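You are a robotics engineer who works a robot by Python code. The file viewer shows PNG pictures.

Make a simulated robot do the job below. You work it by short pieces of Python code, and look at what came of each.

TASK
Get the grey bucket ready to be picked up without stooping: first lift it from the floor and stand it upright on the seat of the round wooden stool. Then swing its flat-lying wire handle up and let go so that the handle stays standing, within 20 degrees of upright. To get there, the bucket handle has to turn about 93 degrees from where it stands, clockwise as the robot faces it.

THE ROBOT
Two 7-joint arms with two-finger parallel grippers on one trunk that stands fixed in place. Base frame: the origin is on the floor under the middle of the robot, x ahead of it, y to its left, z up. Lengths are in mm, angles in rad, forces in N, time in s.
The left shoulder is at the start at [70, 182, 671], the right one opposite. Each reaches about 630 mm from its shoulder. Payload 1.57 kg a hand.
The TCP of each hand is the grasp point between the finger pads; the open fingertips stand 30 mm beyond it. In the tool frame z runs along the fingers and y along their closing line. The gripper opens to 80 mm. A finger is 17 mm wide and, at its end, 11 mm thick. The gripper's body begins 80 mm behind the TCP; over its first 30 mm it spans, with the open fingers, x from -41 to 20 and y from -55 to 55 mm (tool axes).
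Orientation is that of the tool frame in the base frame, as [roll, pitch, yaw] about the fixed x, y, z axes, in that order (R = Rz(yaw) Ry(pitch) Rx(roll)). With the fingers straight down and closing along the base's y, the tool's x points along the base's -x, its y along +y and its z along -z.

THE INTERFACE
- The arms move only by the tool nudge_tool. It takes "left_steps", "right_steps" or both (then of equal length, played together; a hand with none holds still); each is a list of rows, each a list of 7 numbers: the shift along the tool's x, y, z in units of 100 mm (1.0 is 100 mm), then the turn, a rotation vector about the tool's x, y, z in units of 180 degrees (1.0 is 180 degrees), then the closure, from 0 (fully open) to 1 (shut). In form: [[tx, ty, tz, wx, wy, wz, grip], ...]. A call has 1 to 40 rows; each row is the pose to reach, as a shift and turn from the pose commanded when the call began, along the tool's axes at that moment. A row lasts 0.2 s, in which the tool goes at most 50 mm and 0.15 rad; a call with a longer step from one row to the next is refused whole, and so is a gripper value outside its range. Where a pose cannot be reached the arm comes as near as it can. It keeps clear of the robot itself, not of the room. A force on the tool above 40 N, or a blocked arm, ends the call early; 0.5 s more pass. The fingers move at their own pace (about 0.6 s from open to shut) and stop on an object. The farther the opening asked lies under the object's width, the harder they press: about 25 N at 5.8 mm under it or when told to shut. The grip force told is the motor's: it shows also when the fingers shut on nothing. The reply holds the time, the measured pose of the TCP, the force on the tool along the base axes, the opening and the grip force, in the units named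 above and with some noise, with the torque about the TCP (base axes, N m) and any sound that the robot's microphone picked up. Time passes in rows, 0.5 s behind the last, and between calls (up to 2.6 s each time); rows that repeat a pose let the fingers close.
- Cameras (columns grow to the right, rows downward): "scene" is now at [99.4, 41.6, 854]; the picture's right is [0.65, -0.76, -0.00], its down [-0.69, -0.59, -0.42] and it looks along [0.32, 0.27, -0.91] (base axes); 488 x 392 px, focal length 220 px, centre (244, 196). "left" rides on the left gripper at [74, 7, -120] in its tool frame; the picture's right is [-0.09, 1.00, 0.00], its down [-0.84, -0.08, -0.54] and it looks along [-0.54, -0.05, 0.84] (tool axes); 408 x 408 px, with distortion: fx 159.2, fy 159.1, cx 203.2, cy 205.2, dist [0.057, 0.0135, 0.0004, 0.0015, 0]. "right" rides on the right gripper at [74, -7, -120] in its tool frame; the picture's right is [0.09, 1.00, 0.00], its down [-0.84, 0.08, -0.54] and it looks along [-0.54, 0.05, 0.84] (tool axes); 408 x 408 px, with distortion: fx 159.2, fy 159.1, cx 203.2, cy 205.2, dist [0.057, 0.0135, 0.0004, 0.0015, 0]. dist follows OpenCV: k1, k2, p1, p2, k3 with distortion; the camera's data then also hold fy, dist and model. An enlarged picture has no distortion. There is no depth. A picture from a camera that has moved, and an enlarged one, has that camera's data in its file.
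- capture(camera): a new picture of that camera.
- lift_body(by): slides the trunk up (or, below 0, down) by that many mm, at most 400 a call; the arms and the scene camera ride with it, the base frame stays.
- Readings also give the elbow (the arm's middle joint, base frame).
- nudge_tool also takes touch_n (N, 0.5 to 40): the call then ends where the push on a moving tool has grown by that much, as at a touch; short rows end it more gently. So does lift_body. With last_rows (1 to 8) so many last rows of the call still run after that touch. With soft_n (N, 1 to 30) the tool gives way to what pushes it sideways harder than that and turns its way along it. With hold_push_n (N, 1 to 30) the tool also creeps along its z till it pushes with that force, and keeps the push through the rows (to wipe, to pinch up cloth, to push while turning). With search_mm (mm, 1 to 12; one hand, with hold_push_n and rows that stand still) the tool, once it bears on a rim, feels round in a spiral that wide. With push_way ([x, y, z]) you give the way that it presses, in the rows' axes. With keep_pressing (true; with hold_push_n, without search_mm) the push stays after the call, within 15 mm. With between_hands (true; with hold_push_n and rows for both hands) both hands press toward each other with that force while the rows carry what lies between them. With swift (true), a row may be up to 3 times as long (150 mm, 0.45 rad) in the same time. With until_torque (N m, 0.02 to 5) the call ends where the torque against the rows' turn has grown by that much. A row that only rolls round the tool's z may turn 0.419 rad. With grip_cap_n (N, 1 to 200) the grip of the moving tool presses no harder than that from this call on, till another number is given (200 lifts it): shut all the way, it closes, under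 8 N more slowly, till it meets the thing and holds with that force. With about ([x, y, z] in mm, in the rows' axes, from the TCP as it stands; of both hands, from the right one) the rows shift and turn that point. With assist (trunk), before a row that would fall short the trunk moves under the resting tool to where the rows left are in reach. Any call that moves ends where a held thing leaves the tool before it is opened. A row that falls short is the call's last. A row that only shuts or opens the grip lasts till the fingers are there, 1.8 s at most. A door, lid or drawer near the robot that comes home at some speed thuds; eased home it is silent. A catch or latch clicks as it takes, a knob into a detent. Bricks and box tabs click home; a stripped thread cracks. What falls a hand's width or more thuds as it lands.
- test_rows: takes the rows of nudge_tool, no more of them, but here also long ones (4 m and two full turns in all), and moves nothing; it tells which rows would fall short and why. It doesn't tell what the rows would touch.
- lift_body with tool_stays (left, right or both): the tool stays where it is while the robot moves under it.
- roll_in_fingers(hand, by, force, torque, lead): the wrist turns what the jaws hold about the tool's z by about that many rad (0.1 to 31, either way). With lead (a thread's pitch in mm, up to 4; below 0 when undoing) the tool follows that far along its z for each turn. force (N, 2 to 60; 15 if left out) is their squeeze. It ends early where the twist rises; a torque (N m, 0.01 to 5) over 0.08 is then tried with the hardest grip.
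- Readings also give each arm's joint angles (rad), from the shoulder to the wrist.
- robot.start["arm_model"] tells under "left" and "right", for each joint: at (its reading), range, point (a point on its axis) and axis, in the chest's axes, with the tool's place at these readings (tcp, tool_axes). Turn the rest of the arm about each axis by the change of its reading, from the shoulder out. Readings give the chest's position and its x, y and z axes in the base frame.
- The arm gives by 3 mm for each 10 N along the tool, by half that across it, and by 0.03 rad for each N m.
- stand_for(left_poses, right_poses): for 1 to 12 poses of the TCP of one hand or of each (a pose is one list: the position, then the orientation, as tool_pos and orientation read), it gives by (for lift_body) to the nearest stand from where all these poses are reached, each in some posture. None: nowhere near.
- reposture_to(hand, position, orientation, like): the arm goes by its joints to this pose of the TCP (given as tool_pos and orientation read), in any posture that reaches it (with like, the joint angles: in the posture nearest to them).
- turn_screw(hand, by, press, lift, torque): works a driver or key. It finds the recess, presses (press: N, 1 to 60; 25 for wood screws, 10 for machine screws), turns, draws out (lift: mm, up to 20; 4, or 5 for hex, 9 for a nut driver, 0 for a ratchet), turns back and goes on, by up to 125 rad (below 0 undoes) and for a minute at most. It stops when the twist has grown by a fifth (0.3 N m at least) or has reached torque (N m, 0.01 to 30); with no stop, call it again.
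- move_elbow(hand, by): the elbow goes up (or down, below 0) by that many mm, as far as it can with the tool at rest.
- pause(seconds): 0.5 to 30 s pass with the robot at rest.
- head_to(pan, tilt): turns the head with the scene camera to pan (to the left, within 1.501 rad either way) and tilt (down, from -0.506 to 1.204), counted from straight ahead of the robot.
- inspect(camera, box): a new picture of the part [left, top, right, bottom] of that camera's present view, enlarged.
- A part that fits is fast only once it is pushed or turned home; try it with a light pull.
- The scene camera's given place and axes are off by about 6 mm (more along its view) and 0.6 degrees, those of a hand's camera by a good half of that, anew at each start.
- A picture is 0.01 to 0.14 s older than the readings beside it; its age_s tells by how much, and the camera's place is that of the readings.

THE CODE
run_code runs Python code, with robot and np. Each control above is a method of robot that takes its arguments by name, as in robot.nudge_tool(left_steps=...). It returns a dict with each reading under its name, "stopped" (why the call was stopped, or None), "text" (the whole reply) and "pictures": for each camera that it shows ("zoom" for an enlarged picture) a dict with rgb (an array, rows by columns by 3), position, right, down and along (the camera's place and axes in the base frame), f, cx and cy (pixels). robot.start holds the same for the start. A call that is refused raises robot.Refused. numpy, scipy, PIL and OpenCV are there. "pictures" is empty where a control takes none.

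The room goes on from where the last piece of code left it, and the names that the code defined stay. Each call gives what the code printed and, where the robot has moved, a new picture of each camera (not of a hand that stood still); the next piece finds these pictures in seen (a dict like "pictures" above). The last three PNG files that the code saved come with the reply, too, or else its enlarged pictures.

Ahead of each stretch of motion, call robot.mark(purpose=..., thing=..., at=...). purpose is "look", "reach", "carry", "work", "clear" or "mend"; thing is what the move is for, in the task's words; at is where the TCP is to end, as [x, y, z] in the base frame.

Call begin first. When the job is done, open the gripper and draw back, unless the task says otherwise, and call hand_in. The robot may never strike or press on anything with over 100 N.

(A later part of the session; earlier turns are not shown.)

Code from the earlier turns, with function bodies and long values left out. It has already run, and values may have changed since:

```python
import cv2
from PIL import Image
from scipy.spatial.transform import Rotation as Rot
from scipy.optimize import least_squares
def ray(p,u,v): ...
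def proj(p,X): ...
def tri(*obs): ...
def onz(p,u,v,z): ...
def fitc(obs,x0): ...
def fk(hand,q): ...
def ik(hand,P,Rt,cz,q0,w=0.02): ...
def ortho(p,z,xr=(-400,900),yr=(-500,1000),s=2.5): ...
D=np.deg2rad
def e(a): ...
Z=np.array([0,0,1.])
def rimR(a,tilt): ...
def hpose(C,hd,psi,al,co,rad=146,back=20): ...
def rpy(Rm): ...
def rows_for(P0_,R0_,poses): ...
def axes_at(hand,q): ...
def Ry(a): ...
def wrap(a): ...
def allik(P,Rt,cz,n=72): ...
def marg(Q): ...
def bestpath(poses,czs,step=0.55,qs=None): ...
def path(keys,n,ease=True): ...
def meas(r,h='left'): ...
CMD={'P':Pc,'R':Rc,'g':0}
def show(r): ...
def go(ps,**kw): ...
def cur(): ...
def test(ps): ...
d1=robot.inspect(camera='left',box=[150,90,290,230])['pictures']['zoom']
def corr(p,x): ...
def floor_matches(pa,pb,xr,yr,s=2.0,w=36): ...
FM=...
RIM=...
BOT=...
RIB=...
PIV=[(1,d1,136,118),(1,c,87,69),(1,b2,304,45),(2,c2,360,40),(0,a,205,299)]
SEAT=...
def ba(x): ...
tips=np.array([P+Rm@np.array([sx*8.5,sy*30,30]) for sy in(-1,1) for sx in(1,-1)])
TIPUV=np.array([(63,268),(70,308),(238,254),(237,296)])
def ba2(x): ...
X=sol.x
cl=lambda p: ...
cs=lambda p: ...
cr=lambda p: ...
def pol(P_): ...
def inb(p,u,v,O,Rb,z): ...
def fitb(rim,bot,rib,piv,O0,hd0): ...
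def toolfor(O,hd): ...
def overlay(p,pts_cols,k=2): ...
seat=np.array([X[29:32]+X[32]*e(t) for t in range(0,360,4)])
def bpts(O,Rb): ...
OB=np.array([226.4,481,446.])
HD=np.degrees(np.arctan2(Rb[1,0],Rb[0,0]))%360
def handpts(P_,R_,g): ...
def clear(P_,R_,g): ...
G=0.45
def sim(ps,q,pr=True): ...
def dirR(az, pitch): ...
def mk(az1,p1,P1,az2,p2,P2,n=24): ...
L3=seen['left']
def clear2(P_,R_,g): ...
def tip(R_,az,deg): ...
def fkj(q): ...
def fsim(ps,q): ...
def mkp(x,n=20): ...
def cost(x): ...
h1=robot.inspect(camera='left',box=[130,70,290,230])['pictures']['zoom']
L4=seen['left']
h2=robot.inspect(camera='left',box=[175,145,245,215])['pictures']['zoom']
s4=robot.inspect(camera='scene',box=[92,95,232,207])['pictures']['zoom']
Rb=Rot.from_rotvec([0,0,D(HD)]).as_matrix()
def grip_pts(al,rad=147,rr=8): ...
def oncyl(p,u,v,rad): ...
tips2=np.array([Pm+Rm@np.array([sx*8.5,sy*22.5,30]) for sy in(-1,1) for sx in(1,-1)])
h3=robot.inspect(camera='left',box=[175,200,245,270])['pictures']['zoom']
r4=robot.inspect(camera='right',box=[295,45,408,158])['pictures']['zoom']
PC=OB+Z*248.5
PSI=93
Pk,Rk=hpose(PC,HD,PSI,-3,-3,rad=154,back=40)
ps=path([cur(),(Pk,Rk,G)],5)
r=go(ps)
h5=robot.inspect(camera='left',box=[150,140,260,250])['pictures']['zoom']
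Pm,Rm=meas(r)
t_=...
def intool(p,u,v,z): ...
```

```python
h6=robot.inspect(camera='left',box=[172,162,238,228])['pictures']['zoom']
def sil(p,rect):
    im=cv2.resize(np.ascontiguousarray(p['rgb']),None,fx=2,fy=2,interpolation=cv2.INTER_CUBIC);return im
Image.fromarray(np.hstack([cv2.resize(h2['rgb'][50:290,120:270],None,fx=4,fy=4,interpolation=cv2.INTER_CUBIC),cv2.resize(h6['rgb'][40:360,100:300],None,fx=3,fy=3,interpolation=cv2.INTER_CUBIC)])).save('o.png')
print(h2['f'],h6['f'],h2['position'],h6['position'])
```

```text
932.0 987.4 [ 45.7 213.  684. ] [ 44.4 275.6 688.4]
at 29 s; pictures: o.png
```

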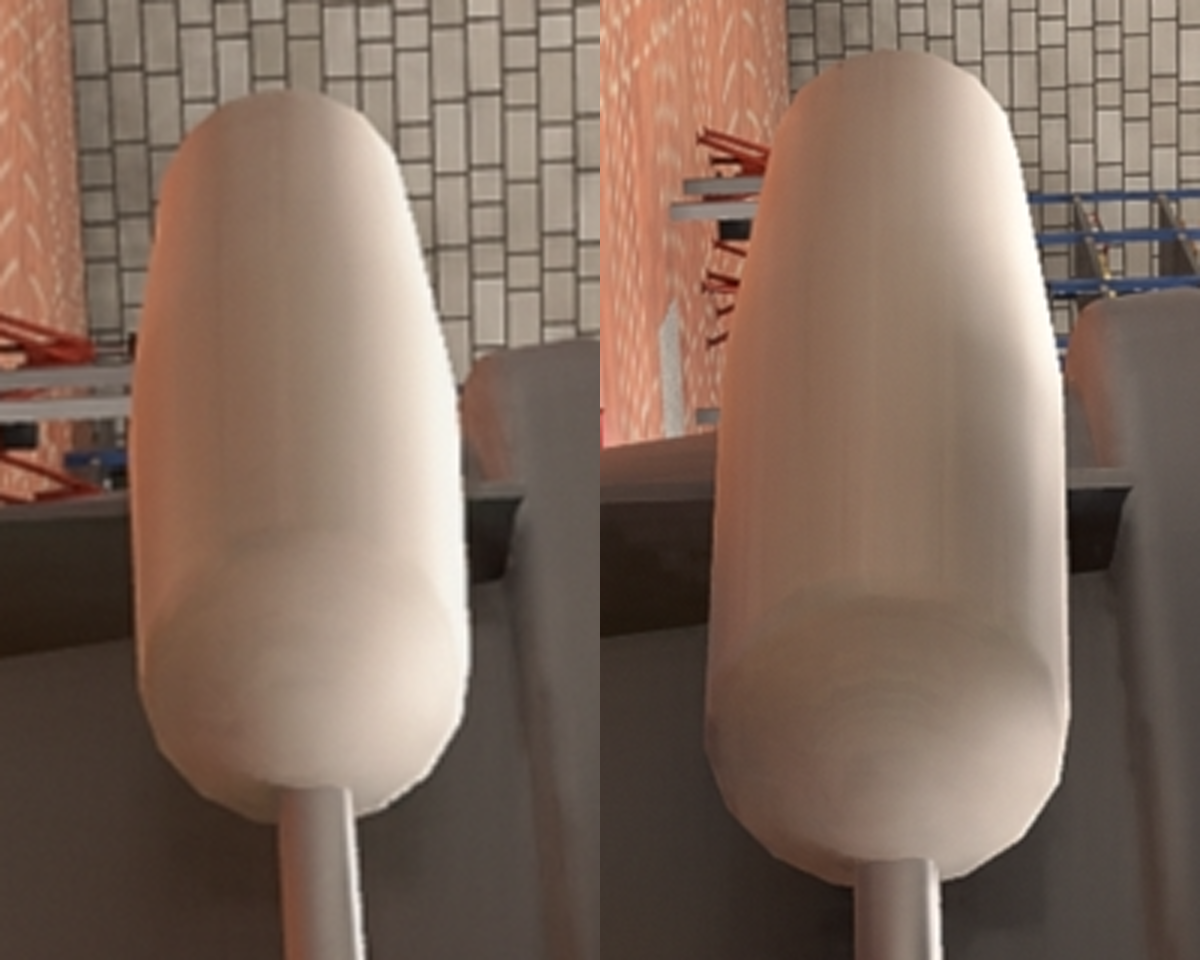

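```python
def bysize(ua,va,wa,ub,vb,wb):
    pa,pb=cl(h2),cl(h6);o,d=ray(pb,ub,vb);ts=np.arange(100,300,0.2);Xs=o+ts[:,None]*d
    da=(Xs-pa['position'])@pa['along'];db=(Xs-pb['position'])@pb['along'];i=np.argmin(np.abs(da*wa/pa['f']-db*wb/pb['f']))
    print('dia',(db[i]*wb/pb['f']).round(1),'tool',(Rm.T@(Xs[i]-Pm)).round(1),'bucket',(Rb.T@(Xs[i]-OB)).round(1),proj(pa,Xs[i]).round(1),(ua,va))
bysize(195.75,218.75,83.25,195.7,285,121.7)
bysize(120+278/4,50+205/4,(405-158)/4,100+(896-600)/3,40+165/3,(1025-767)/3)
o,d=ray(cl(h6),100+560/3,40+292/3);o2=o[:2]-OB[:2];t=-(o2@d[:2])/(d[:2]@d[:2]);Xs=o+t*d;print('rim tangent r',np.linalg.norm((Xs-OB)[:2]),Rm.T@(Xs-Pm))
o,d=ray(cl(h2),120+580/4,50+340/4);o2=o[:2]-OB[:2];t=-(o2@d[:2])/(d[:2]@d[:2]);Xs=o+t*d;print('rim tangent r',np.linalg.norm((Xs-OB)[:2]))
print('tcp in bucket',Rb.T@(Pm-OB),'inner tip',Rb.T@(Pm+Rm@[-7,0,30]-OB))
```

```text
dia 18.7 tool [-9.4  4.9  7.3] bucket [143.4  31.  242.7] [[196.3 219.8]] (195.75, 218.75)
dia 15.4 tool [ 5.1  6.5 46.9] bucket [159.8  -7.9 243.4] [[194.1  93.3]] (189.5, 101.25)
rim tangent r 142.77290286131563 [-25.99933384  24.45206363  91.96466024]
rim tangent r 141.86198808576657
tcp in bucket [152.12719672  38.72100228 237.4       ] inner tip [146.62805696   8.41057752 237.59393979]
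at 29 s; pictures: none, as the robot has not moved
```

```python
ps=[hpose(PC,HD,PSI,al,al,rad=rd,back=bk)+(G,) for al,rd,bk in((0,152.5,40),(2.5,149,40),(5.5,148,40),(8,148,38))]
ps.append(ps[-1][:2]+(1.0,))
robot.mark(purpose='work',thing='wire handle',at=list(hpose(PC,HD,PSI,90,90,rad=148,back=38)[0]))
r=go(ps,grip_cap_n=8)
h7=robot.inspect(camera='left',box=[150,140,260,250])['pictures']['zoom']
Image.fromarray(cv2.resize(h7['rgb'],None,fx=2,fy=2)).save('o.png')
```

```text
None {'t': 32.6, 'left_tool_pos': [92.9, 415.1, 712.9], 'left_orientation': [1.565, -0.137, -2.88], 'left_force': [0.1, 0.4, 0.5], 'left_wrist_torque': [0.0, -0.04, 0.01], 'left_grip_width': 19.9, 'left_grasp_force': 6.7, 'left_joint angles': [-0.534, 0.021, 0.108, 1.628, -1.433, -1.698, 0.339], 'left_elbow': [-22.9, 189.2, 822.9], 'chest position': [1.1, 1.2, 1021.8]}
left joints allow a turn about the tool's z of: [3.316, -2.618]
err [ 0.3  0.8 -1.9] [-0.001 -0.003  0.003]
at 33 s; pictures: scene, left, o.png
```

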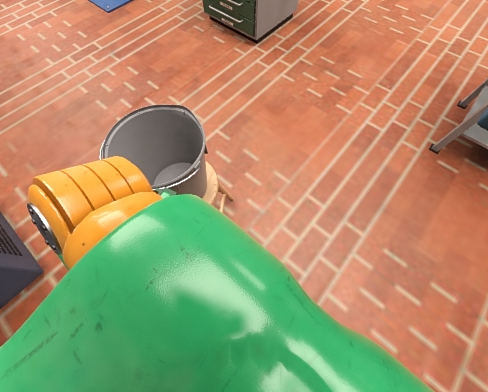

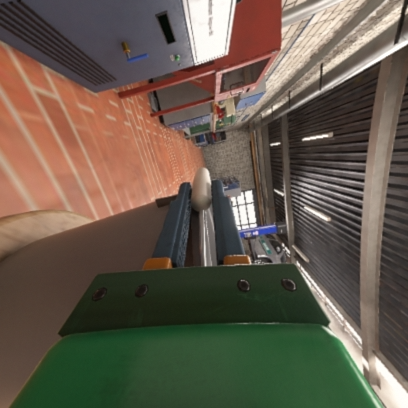

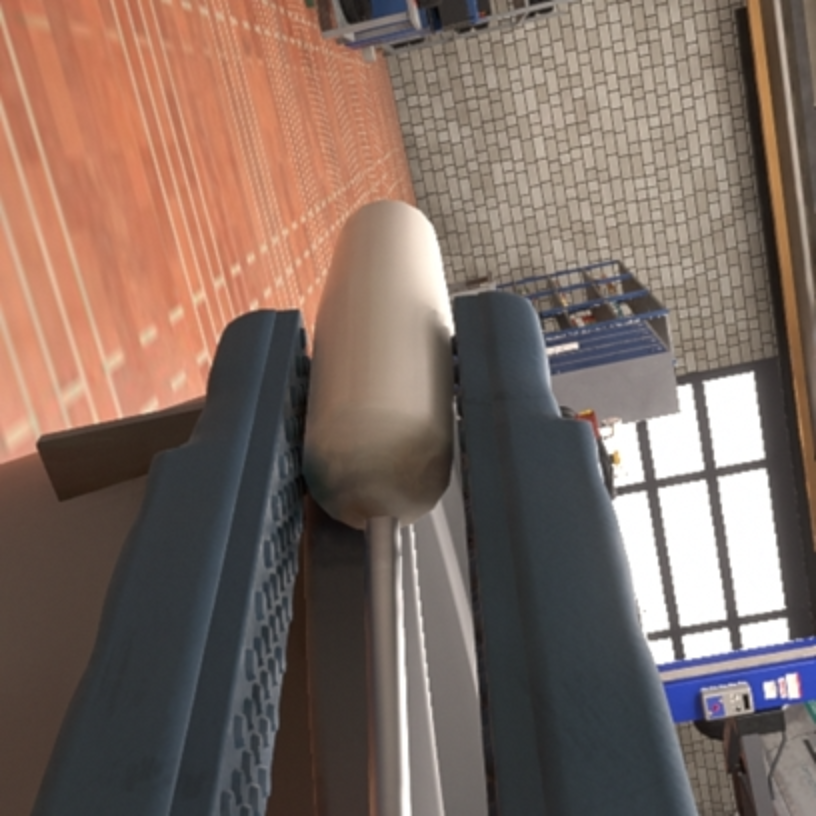

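```python
n=16;w=np.minimum(1,np.minimum(np.arange(n)+0.6,n-np.arange(n)-0.4)/3);als=8+82*np.cumsum(w)/w.sum()
ps=[hpose(PC,HD,PSI,al,al,rad=148,back=38)+(1.0,) for al in als]
t_=robot.test_rows(left_steps=rows_for(CMD['P'],CMD['R'],ps))['text'];print(t_)
if t_.startswith('every'):
    robot.mark(purpose='work',thing='wire handle',at=list(ps[-1][0]))
    r=go(ps)
    s8=robot.inspect(camera='scene',box=[60,60,240,210])['pictures']['zoom']
    r8=robot.inspect(camera='right',box=[295,45,408,158])['pictures']['zoom']
    h8=robot.inspect(camera='left',box=[140,140,280,280])['pictures']['zoom']
```

```text
every row is in reach
None {'t': 36.2, 'left_tool_pos': [235.6, 445.7, 839.2], 'left_orientation': [0.079, -1.517, -1.445], 'left_force': [-0.5, -1.3, 1.3], 'left_wrist_torque': [0.05, -0.08, 0.05], 'left_grip_width': 19.9, 'left_grasp_force': 6.4, 'left_joint angles': [-0.079, 0.152, 0.131, 1.859, -1.485, -1.679, -1.799], 'left_elbow': [73.8, 220.7, 803.5], 'chest position': [1.8, -0.2, 1022.0]}
left joints allow a turn about the tool's z of: [1.222, -4.712]
err [ 1.4  1.8 -1.3] [ 0.002 -0.004 -0.001]
at 36 s; pictures: scene, left, 080_zoom.png, 081_zoom.png, 082_zoom.png
```

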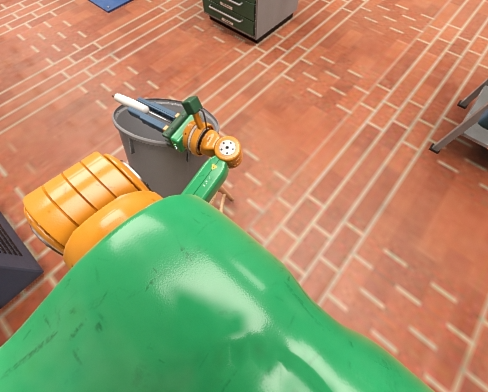

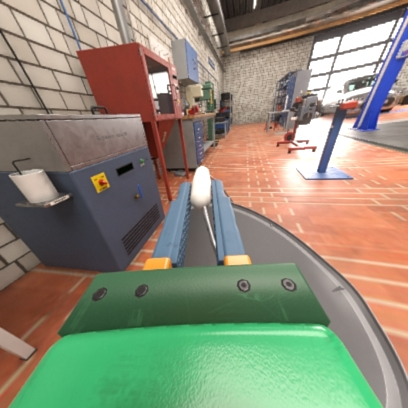

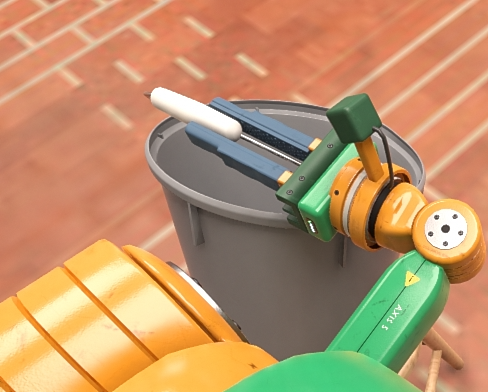

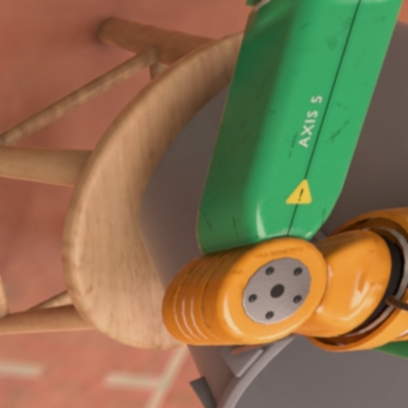

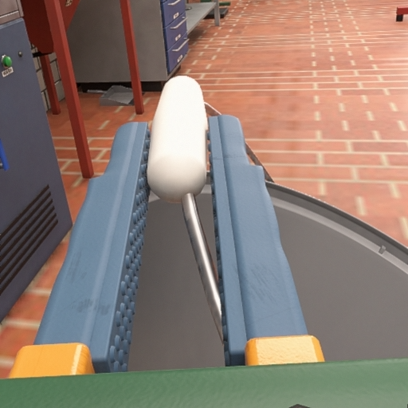

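```python
r_top=r;L8=seen['left'];S8=seen['scene']
s9=robot.inspect(camera='scene',box=[100,85,240,205])['pictures']['zoom']
h9=robot.inspect(camera='left',box=[170,180,408,408])['pictures']['zoom']
r9=robot.inspect(camera='right',box=[295,50,408,175])['pictures']['zoom']
Image.fromarray(overlay(cs(s9),[(seat,(0,0,255)),(bpts(OB,Rb),(255,0,0))])).save('o.png')
Image.fromarray(overlay(cr(r9),[(seat,(0,0,255)),(bpts(OB,Rb),(255,0,0))])).save('o2.png')
Image.fromarray(overlay(cl(h9),[(bpts(OB,Rb),(255,0,0))])).save('o3.png')
```

```text
at 36 s; pictures: o.png, o2.png, o3.png
```

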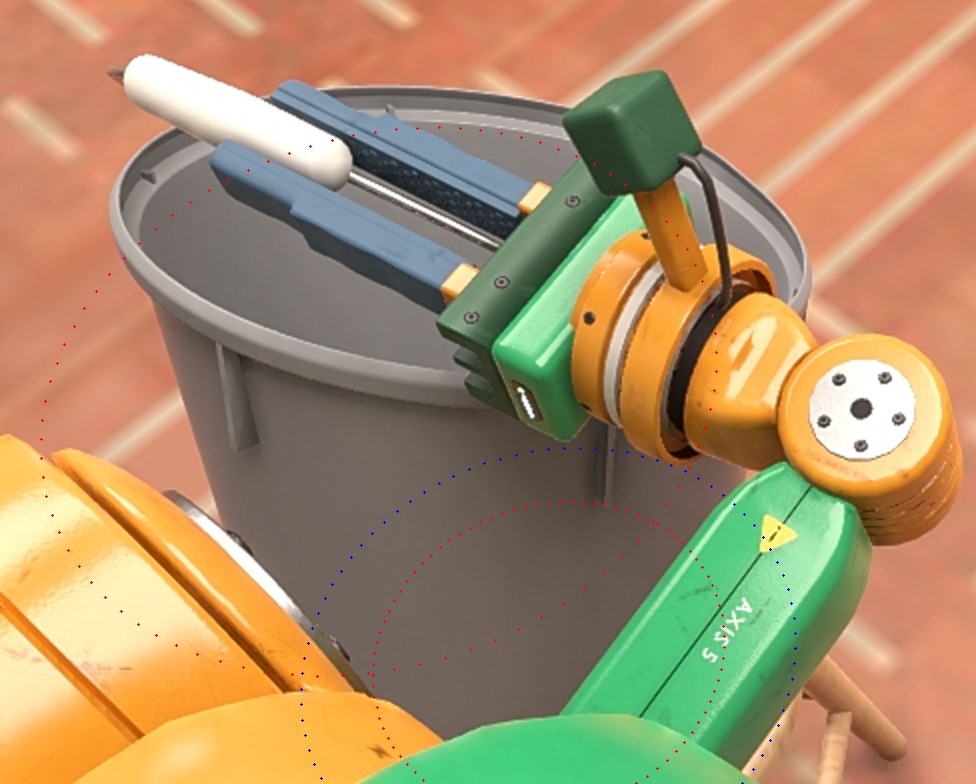

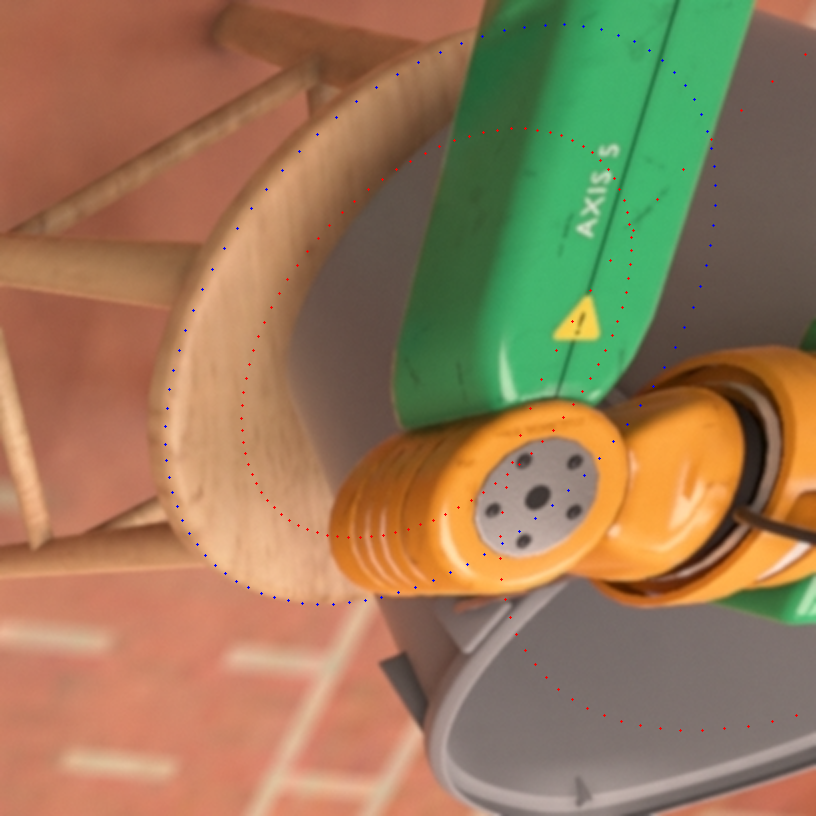

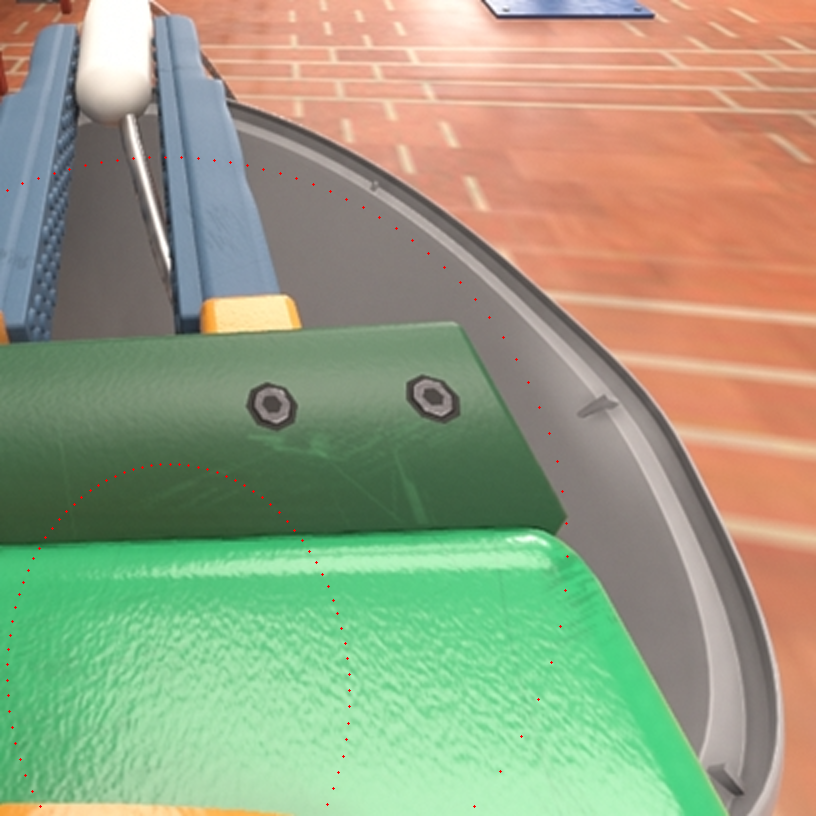

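```python
H2=lambda pts:[(u/2,v/2) for u,v in pts]
Ot,Rt_=fitb([(cs(s9),H2([(111,205),(130,158),(170,130),(330,88),(400,86),(480,91),(740,175),(790,225),(811,275)])),(cl(h9),H2([(240,100),(380,165),(470,230),(740,580),(783,720)])),(cr(r9),H2([(436,750),(455,690),(450,795),(816,768)]))],
 [(cr(r9),H2([(292,350),(305,290),(350,220),(410,165)]))],
 [(cl(h9),375/2,186/2,4),(cl(h9),603/2,403/2,3),(cl(h9),728/2,779/2,2),(cs(s9),388/2,110/2,4),(cs(s9),148/2,176/2,5),(cr(r9),582/2,790/2,3)],[],[210,480,475],192)
def report(Ot,Rt_,Hc):
    zb=Rb.T@Rt_[:,2];print('axis in old bucket axes',zb.round(3),'tilt',np.degrees(np.arccos(zb[2])).round(1),'pivot axis',(Rb.T@Rt_[:,1]).round(3))
    B=np.array([Ot+Rt_@(102*e(t)) for t in range(360)]);i=B[:,2].argmin();print('foot',(Rb.T@(B[i]-OB)).round(1),'bottom centre',(Rb.T@(Ot-OB)).round(1))
    pc=Ot+Rt_@(Z*243);print('pivot',(Rb.T@(pc-OB)).round(1),'grip',(Rb.T@(Hc-OB)).round(1));v=Rt_.T@(Hc-pc);print('handle',v.round(1),np.hypot(v[0],v[2]).round(1),np.degrees(np.arctan2(v[2],v[0])).round(1))
Pm,Rm=meas(r);report(Ot,Rt_,Pm+Rm@[0,0,38])
print(proj(h8,[ray(h7,383/2,517/2)[0]])*0, )
for p,u,v in((h7,383/2,517/2),(h8,187,195),(h7,380/2,467/2),(h8,177,172),(h7,387/2,201/2),(h8,181,76)): print(round((u-p['cx'])/p['f'],4),round((v-p['cy'])/p['f'],4))
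```

```text
[186.7 467.7 495.5] [ -5.13  25.38 191.6 ] 5.13
axis in old bucket axes [-0.437  0.003  0.9  ] tilt 25.9 pivot axis [ 0.004  1.    -0.001]
foot [-50.2   5.2   5. ] bottom centre [41.5  4.9 49.5]
pivot [-64.6   5.6 268.1] grip [ -1.8  -1.5 395.2]
handle [112.   -7.   86.9] 141.7 37.8
[[-0.  0.]]
-0.0103 0.0289
0.0045 0.0098
-0.0128 -0.0131
-0.0168 -0.0392
-0.0069 -0.2368
-0.0083 -0.2439
at 36 s; pictures: none, as the robot has not moved
```

```python
def ribs(O,Rb_): return np.array([O+Rb_@(134.2*e(60*k)+Z*251.8) for k in range(6)])
def ov3(O,Rb_,pics,name='o.png'):
    ims=[overlay(p,[(bpts(O,Rb_),(255,0,0)),(ribs(O,Rb_),(0,255,0))]) for p in pics]
    for i,im in enumerate(ims): Image.fromarray(im).save(f'ov{i}.png')
ov3(Ot,Rt_,[cs(s9),cr(r9),cl(h9)])
```

```text
at 36 s; pictures: ov0.png, ov1.png, ov2.png
```

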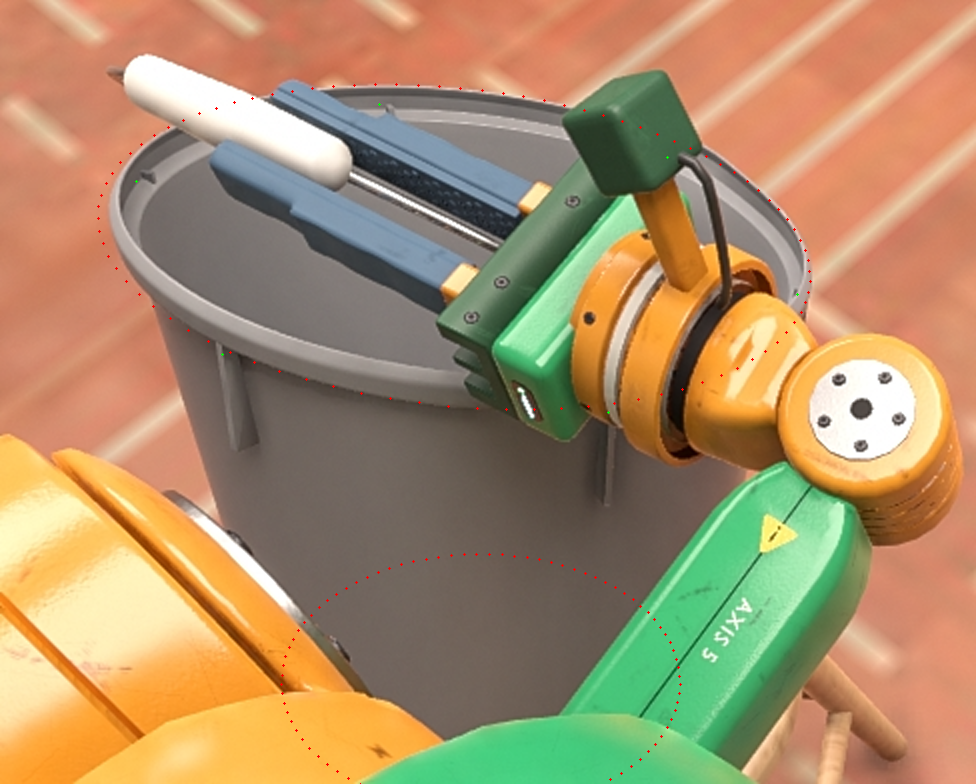

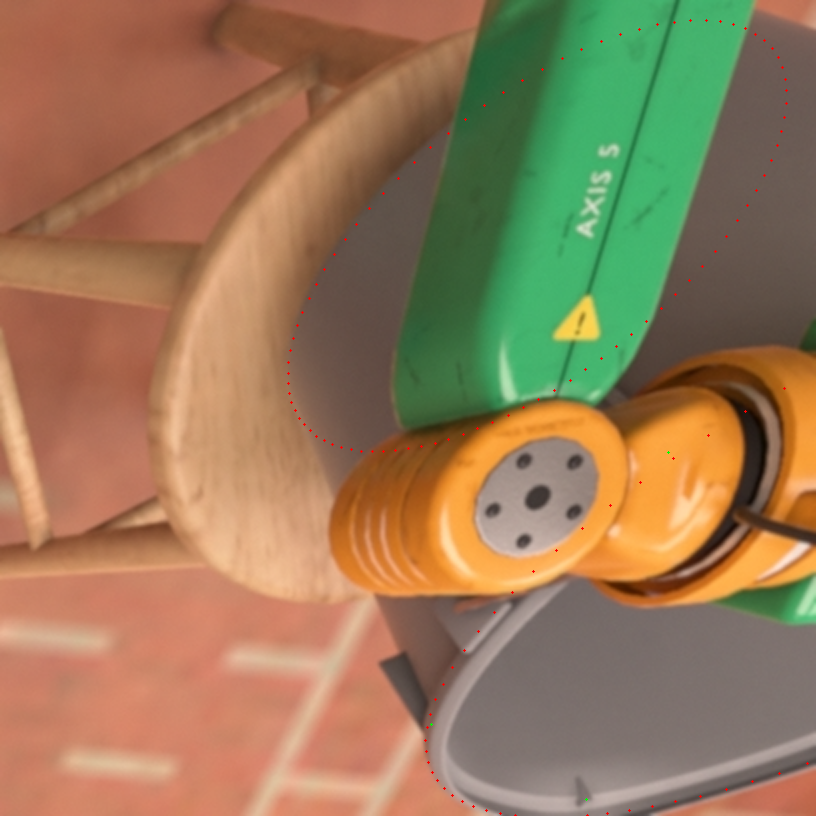

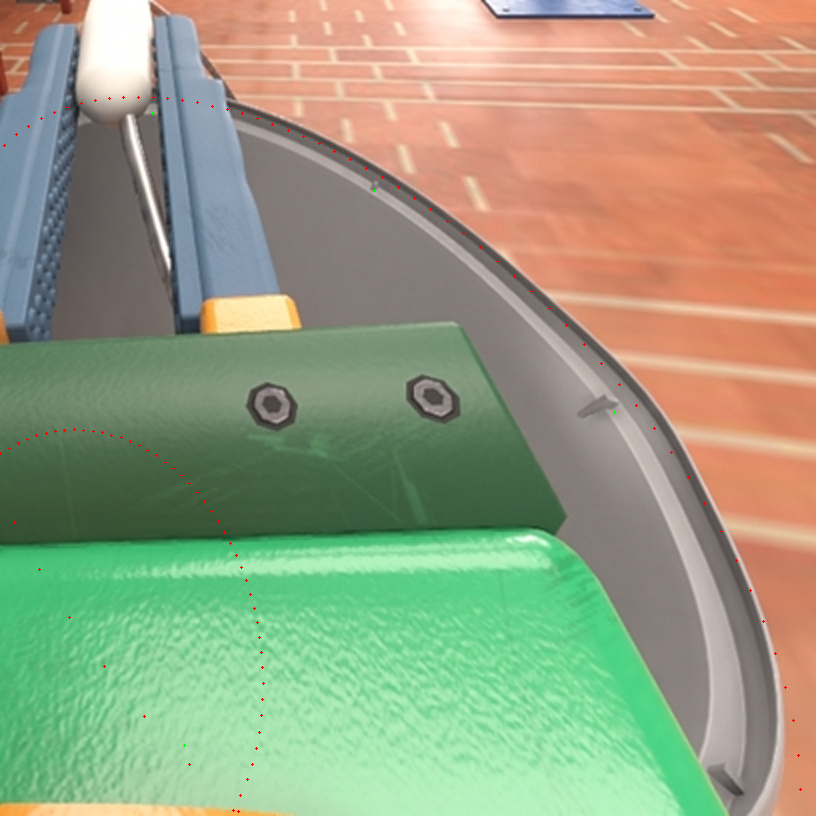

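```python
k_=robot.capture(camera='left');print([k for k in k_])
TT=np.arange(0,360,0.5);EC=np.c_[np.cos(D(TT)),np.sin(D(TT)),0*TT]
def dcurve(p,Xs,pts):
    ok=(Xs-p['position'])@p['along']>20;Xs=Xs[ok];uv=proj(p,Xs);dep=(Xs-p['position'])@p['along'];out=[]
    for q in pts:
        i=np.argmin(((uv-q)**2).sum(1));t=uv[(i+1)%len(uv)]-uv[i-1];t/=np.linalg.norm(t);dd=q-uv[i];out.append((t[0]*dd[1]-t[1]*dd[0])*dep[i]/p['f'])
    return out
def dpt(p,X_,u,v): return list((proj(p,X_)[0]-[u,v])*((X_-p['position'])@p['along'])/p['f'])
def pose6(x): return x[:3],Rot.from_rotvec([x[3],x[4],0]).as_matrix()@Rot.from_rotvec([0,0,x[5]]).as_matrix()
def bres(ob,O,Rq,m,C):
    zr_,Rr,rb,rr,zb,pr,pz=m;out=[]
    for i,p,pts in ob.get('rim',[]): out+=dcurve(C(i,p),O+(Rr*EC+Z*zr_)@Rq.T,np.array(pts,float))
    for i,p,pts in ob.get('bot',[]): out+=[v/1.5 for v in dcurve(C(i,p),O+(rb*EC+Z*4)@Rq.T,np.array(pts,float))]
    for i,p,pts in ob.get('obot',[]): out+=[v/1.5 for v in dcurve(C(i,p),O+((rb+2)*EC+Z*1)@Rq.T,np.array(pts,float))]
    for i,p,u,v,k in ob.get('rib',[]): out+=[w/1.5 for w in dpt(C(i,p),O+Rq@(rr*e(60*k)+Z*zb),u,v)]
    for i,p,u,v in ob.get('piv',[]): out+=dpt(C(i,p),O+Rq@[0,pr,pz],u,v)
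    return out
ob0=dict(rim=RIM,bot=BOT,rib=RIB,piv=PIV)
ob1=dict(rim=[(0,s4,H2([(72,400),(95,295),(170,195),(280,118),(400,78),(480,68),(780,240)])),(1,h2,H2([(575,295),(605,375)])),(1,L4,[(237.5,262)])],bot=[(0,s4,H2([(440,590),(490,520),(560,481),(640,473),(690,479)]))],
  obot=[(2,r4,H2([(1042-816,470),(1065-816,380),(1130-816,285),(1220-816,205)])),(1,L4,H2([(874-816,530),(885-816,470),(915-816,415)]))],
  rib=[(0,s4,325/2,126/2,4),(0,s4,102/2,351/2,5)],piv=[(2,r4,250,247),(0,s4,374,254),(1,L3,188.5,165.75)])
ob2=dict(rim=[(0,s9,H2([(111,205),(130,158),(170,130),(330,88),(400,86),(480,91),(740,175),(790,225),(811,275),(250,327),(350,360),(430,372)])),(1,h9,H2([(240,100),(380,163),(300,120),(783,720),(778,790)])),(2,r9,H2([(438,750),(460,690),(450,795),(816,768)]))],
  obot=[(2,r9,H2([(292,350),(305,290),(350,220),(410,165)]))],rib=[(1,h9,375/2,186/2,4),(1,h9,728/2,779/2,2),(0,s9,388/2,110/2,4),(0,s9,148/2,176/2,5)],piv=[(2,r9,458/2,605/2)])
def ba3(x):
    cams=[x[0:6],x[6:12],x[12:18]];m=x[18:25];st=x[25:29];cache={};out=[]
    def C(i,p):
        if id(p) not in cache: cache[id(p)]=corr(p,cams[i])
        return cache[id(p)]
    for i,(s,a_) in enumerate([(5,0.5),(3,0.3),(3,0.3)]): out+=list(cams[i][:3]/s)+list(cams[i][3:]/D(a_))
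    for ca,pa,ua,cb,pb,ub in FM: out+=list((onz(C(ca,pa),*ua,0)-onz(C(cb,pb),*ub,0))[:2]/8)
    out+=list(np.array(bres(ob0,*pose6(np.r_[x[29:31],0,0,0,x[31]]),m,C))/2)
    out+=list(np.array(bres(ob1,*pose6(np.r_[x[32:34],st[2],0,0,x[34]]),m,C))/2)
    O,Rq=pose6(x[35:41]);out+=list(np.array(bres(ob2,O,Rq,m,C))/2);out.append((O[2]-(m[2]+1)*np.hypot(Rq[0,2],Rq[1,2])-st[2])/1.5)
    for i,p,pts,dz in SEAT: out+=[(np.hypot(*(onz(C(i,p),u,v,st[2]+dz)[:2]-st[:2]))-st[3])/4 for u,v in pts]
    out+=list(((proj(C(1,d1),tips)-TIPUV)/[4,8]).ravel());out+=list((proj(C(1,h2),tips2[[0,2]])-np.array([(19,220),(282.5,198)])).ravel()/6)
    return np.array(out)
x0=np.r_[X[:18],268,137,101,132,257,144,246,226,481,447,143,397,-55,D(78),226,481,D(192),Ot,D(-5),D(25),D(192)]
xs=np.r_[np.tile([1,1,1,.002,.002,.002],3),np.ones(13),.005,1,1,.005,1,1,1,.005,.005,.005]
s3=least_squares(ba3,x0,x_scale=xs,loss='soft_l1',max_nfev=40);Y=s3.x
print(Y[:18].reshape(3,6).round(4));print('model',Y[18:25].round(1),'seat',Y[25:29].round(1),'floor',Y[29:32].round(2),'stool',Y[32:35].round(2),np.sqrt(np.mean(s3.fun**2)))
Ot,Rt_=pose6(Y[35:41]);report(Ot,Rt_,Pm+Rm@[0,0,38])
```

```text
['stopped', 'text', 'taken', 'pictures']
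[[-2.8787 -4.1447  5.5485 -0.0152 -0.0059  0.0004]
 [ 2.9039 -1.0647 -1.4459  0.004  -0.0028 -0.0059]
 [-1.4667 -0.8568  4.3775  0.002  -0.0022 -0.0081]]
model [262.5 138.8 101.9 134.8 253.7 144.5 243.5] seat [223.  482.6 451.5 144.7] floor [395.84 -54.77   1.36] stool [223.52 480.69   3.35] 0.6319508729448454
axis in old bucket axes [-0.467 -0.01   0.884] tilt 27.8 pivot axis [0.008 1.    0.015]
foot [-44.8  -0.6   5.5] bottom centre [45.4  1.5 53.1]
pivot [-68.1  -0.8 268. ] grip [ -1.8  -1.5 395.2]
handle [118.    1.8  81.6] 143.5 34.7
at 36 s; pictures: none, as the robot has not moved
```

```python
CAM={'scene':Y[0:6],'left':Y[6:12],'right':Y[12:18]};MOD=Y[18:25];ST=Y[25:29]
seat=np.array([ST[:3]+ST[3]*e(t) for t in range(0,360,4)])
def bpts(O,Rq): return np.array([O+Rq@(rr*e(t)+Z*z) for rr,z in((MOD[1],MOD[0]),(MOD[2]+1,2)) for t in range(0,360,4)])
def ribs(O,Rq): return np.array([O+Rq@(MOD[3]*e(60*k)+Z*MOD[4]) for k in range(6)]+[O+Rq@[0,MOD[5],MOD[6]]])
ex=e(HD);P1,R1,_=cur()
ps=[(P1,R1,1.0)]*3+path([(P1,R1,1.0),(P1+Z*6-ex*3,R1,1.0),(P1+Z*9-ex*20,R1,1.0),(P1+Z*8-ex*55,R1,1.0)],8)
test(ps)
robot.mark(purpose='mend',thing='grey bucket',at=list(ps[-1][0]))
r=go(ps,grip_cap_n=200)
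Pm2,Rm2=meas(r);O2=Pm2+Rm2@Rm.T@(Ot-Pm);Rq2=Rm2@Rm.T@Rt_
def three():
    return (robot.inspect(camera='scene',box=[95,70,265,207])['pictures']['zoom'],robot.inspect(camera='right',box=[290,50,408,190])['pictures']['zoom'],robot.inspect(camera='left',box=[0,150,408,408])['pictures']['zoom'])
sA,rA,hA=three();ov3(O2,Rq2,[cs(sA),cr(rA),cl(hA)])
```

```text
every row is in reach
None {'t': 39.3, 'left_tool_pos': [287.7, 454.8, 846.8], 'left_orientation': [-0.048, -1.523, -1.319], 'left_force': [0.7, 0.3, -3.9], 'left_wrist_torque': [-0.12, 0.13, -0.02], 'left_grip_width': 18.9, 'left_grasp_force': 24.7, 'left_joint angles': [0.169, 0.19, 0.098, 1.611, -1.471, -1.67, -1.803], 'left_elbow': [129.4, 226.0, 814.8], 'chest position': [2.7, 1.4, 1022.6]}
left joints allow a turn about the tool's z of: [1.222, -4.712]
err [-0.3 -0.3 -1.7] [-0.005  0.001 -0.002]
at 39 s; pictures: scene, left, ov0.png, ov1.png, ov2.png
```

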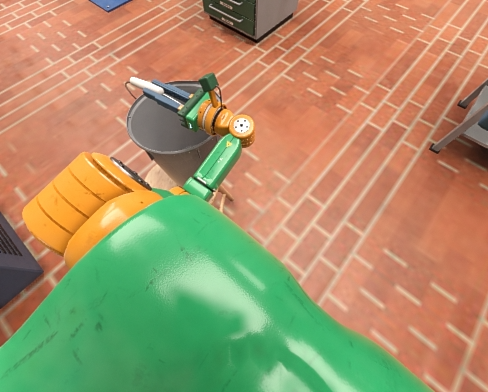

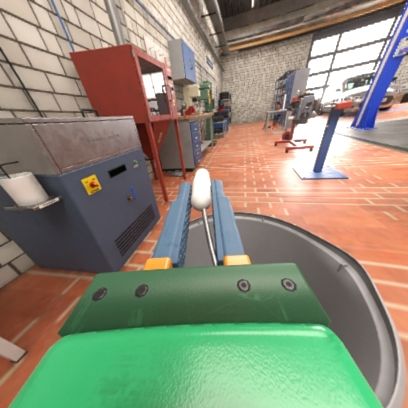

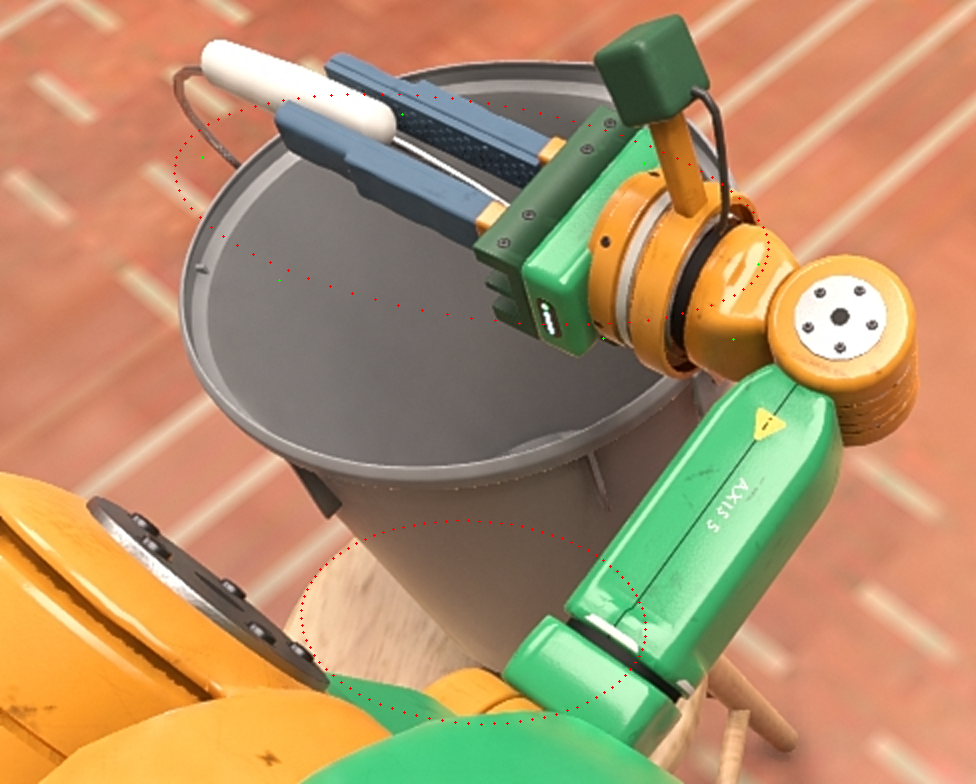

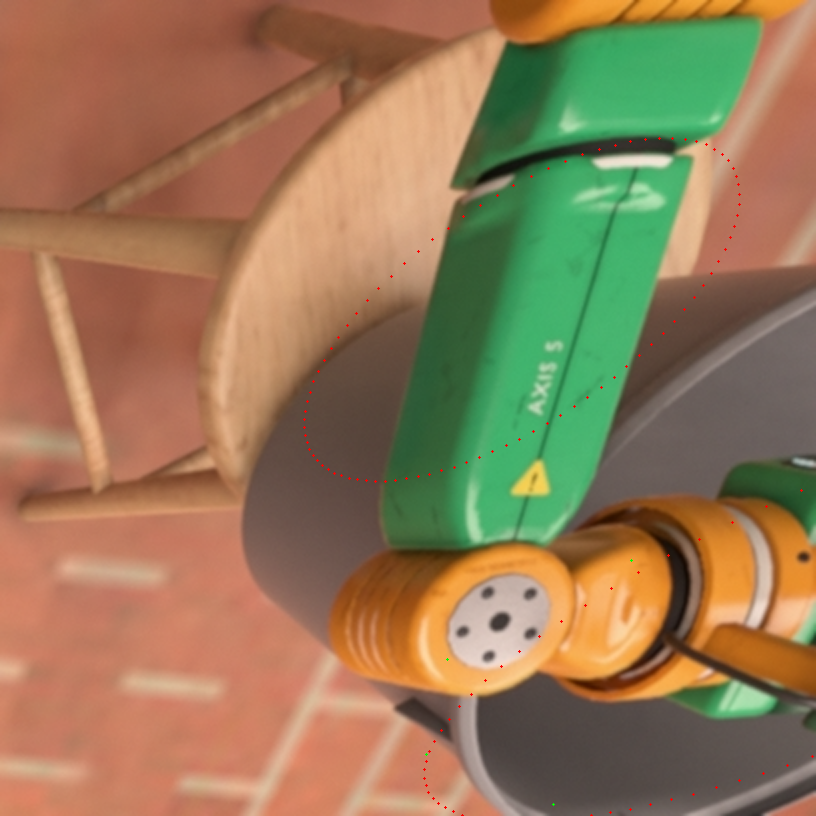

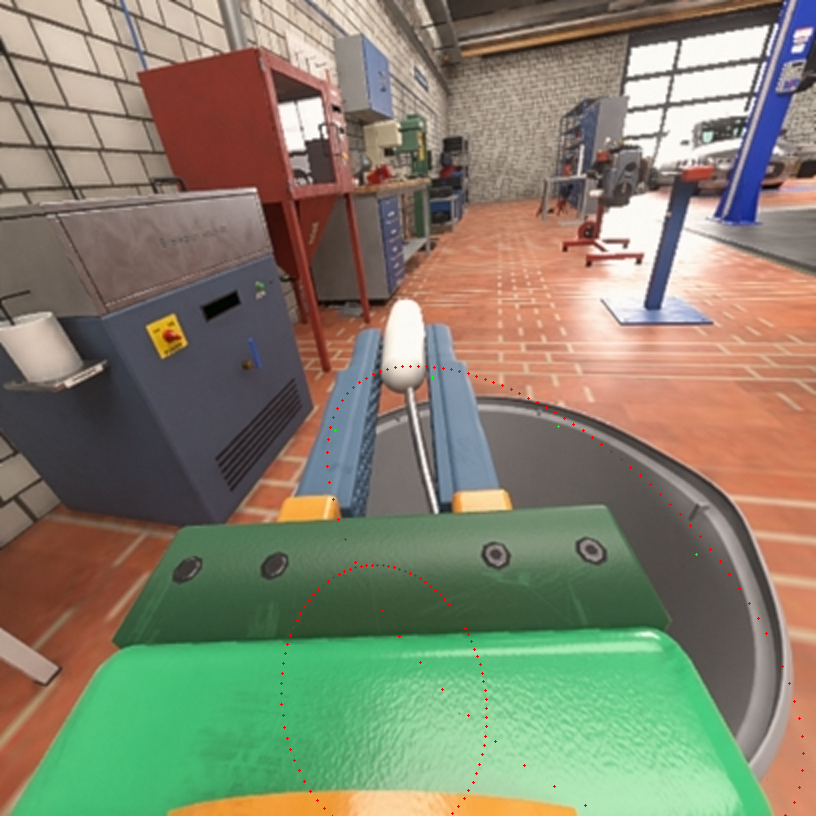

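```python
sB,rB,hB=three()
print([np.abs(a_['rgb'].astype(float)-b_['rgb']).mean().round(1) for a_,b_ in((sA,sB),(rA,rB),(hA,hB))])
hB=robot.inspect(camera='left',box=[170,180,408,408])['pictures']['zoom']
for i,p in enumerate((sB,rB,hB)): Image.fromarray(cv2.resize(p['rgb'],None,fx=2,fy=2,interpolation=cv2.INTER_CUBIC)).save(f'ov{i}.png')
```

```text
[np.float64(2.4), np.float64(6.5), np.float64(5.1)]
at 40 s; pictures: ov0.png, ov1.png, ov2.png
```

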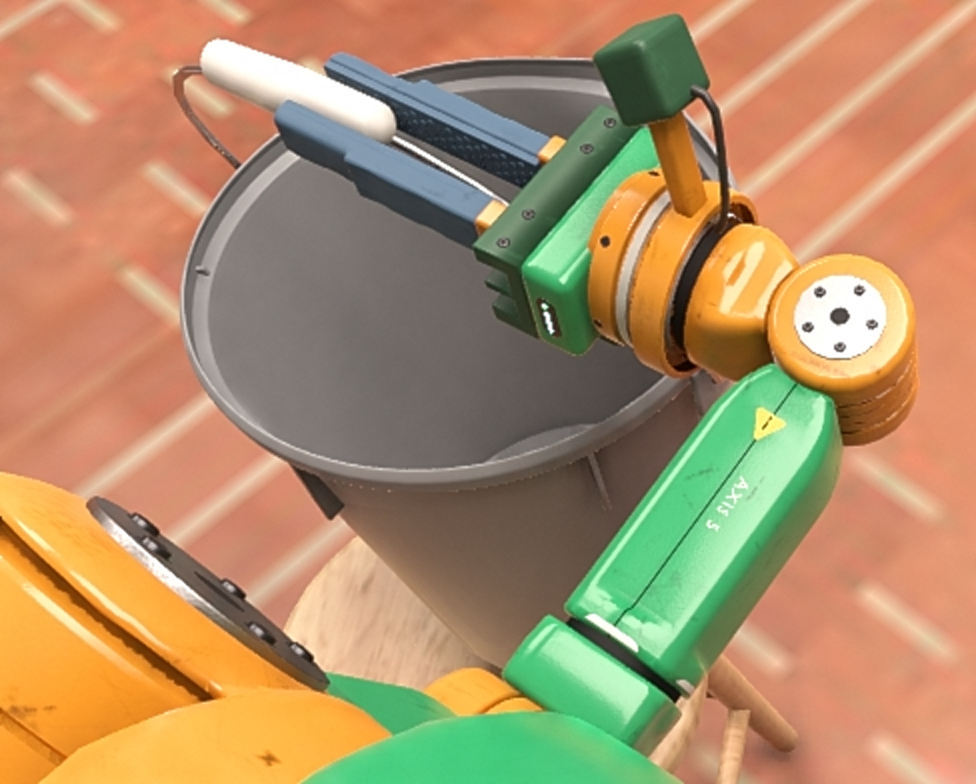

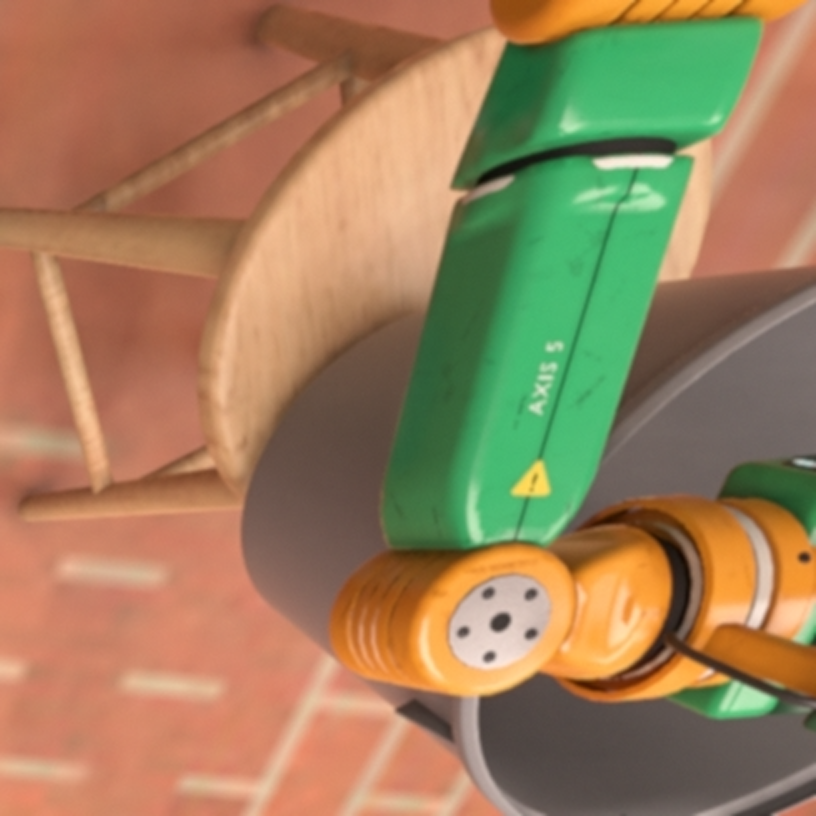

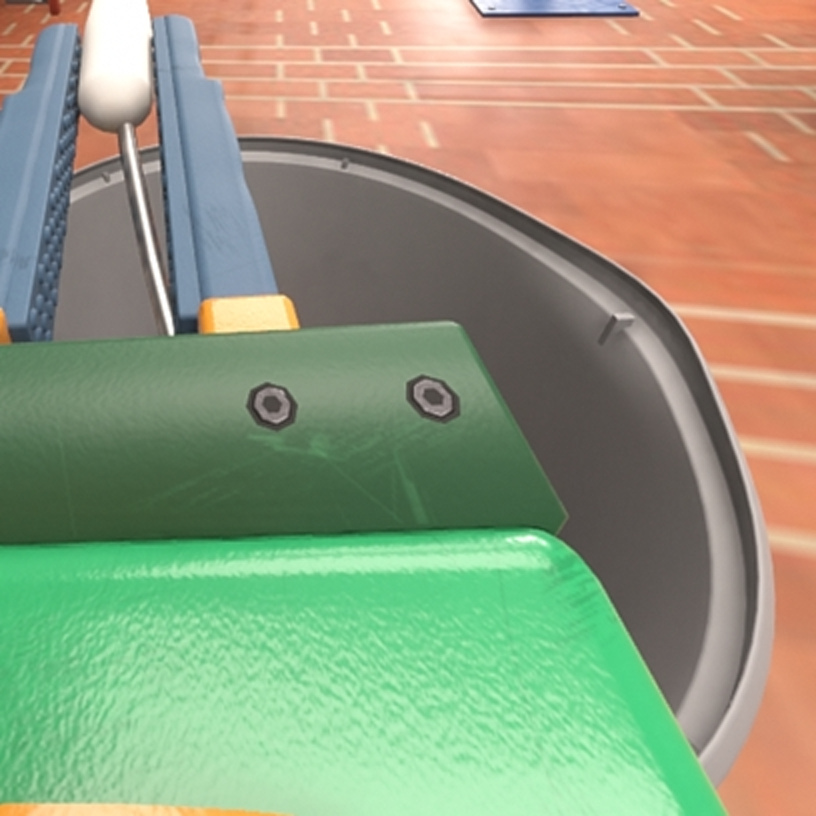

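```python
def fit2(ob,x0):
    cache={}
    def C(i,p):
        if id(p) not in cache: cache[id(p)]=corr(p,CAM[['scene','left','right'][i]])
        return cache[id(p)]
    s=least_squares(lambda x:bres(ob,*pose6(x),MOD,C),x0,x_scale=[1,1,1,.005,.005,.005],loss='soft_l1',f_scale=2);print(s.x[:3].round(1),np.degrees(s.x[3:]).round(1),np.sqrt(np.mean(s.fun**2)).round(2));return pose6(s.x)
ob=dict(rim=[(0,sB,H2([(181,305),(192,240),(225,182),(270,140),(420,66),(500,57),(580,58),(300,448),(400,470),(500,464),(600,428)])),(1,hB,H2([(80,171),(150,146),(250,136),(350,143),(430,163),(762,600)])),(2,rB,H2([(470,720),(640,420),(816,290),(816,770)]))],
 obot=[(2,rB,H2([(242,530),(256,460),(300,390),(360,340),(410,315)]))],bot=[(0,sB,H2([(500,452),(545,431),(585,425)]))],
 rib=[(1,hB,345/2,163/2,4),(1,hB,106/2,177/2,5),(0,sB,202/2,271/2,5)])
O3,Rq3=fit2(ob,[330,505,470,0,0,D(192)]);report(O3,Rq3,Pm2+Rm2@[0,0,38])
ov3(O3,Rq3,[cs(sB),cr(rB)])
```

```text
[322.1 488.1 467.4] [ -2.6   0.9 192.9] 2.52
axis in old bucket axes [-0.024 -0.042  0.999] tilt 2.8 pivot axis [-0.02   0.999  0.041]
foot [-145.9  -75.7   16.5] bottom centre [-95.1  12.6  21.4]
pivot [-101.     2.5  264.1] grip [-54.7   0.2 402.6]
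handle [ 49.7   2.5 137.3] 146.0 70.1
at 40 s; pictures: ov0.png, ov1.png
```

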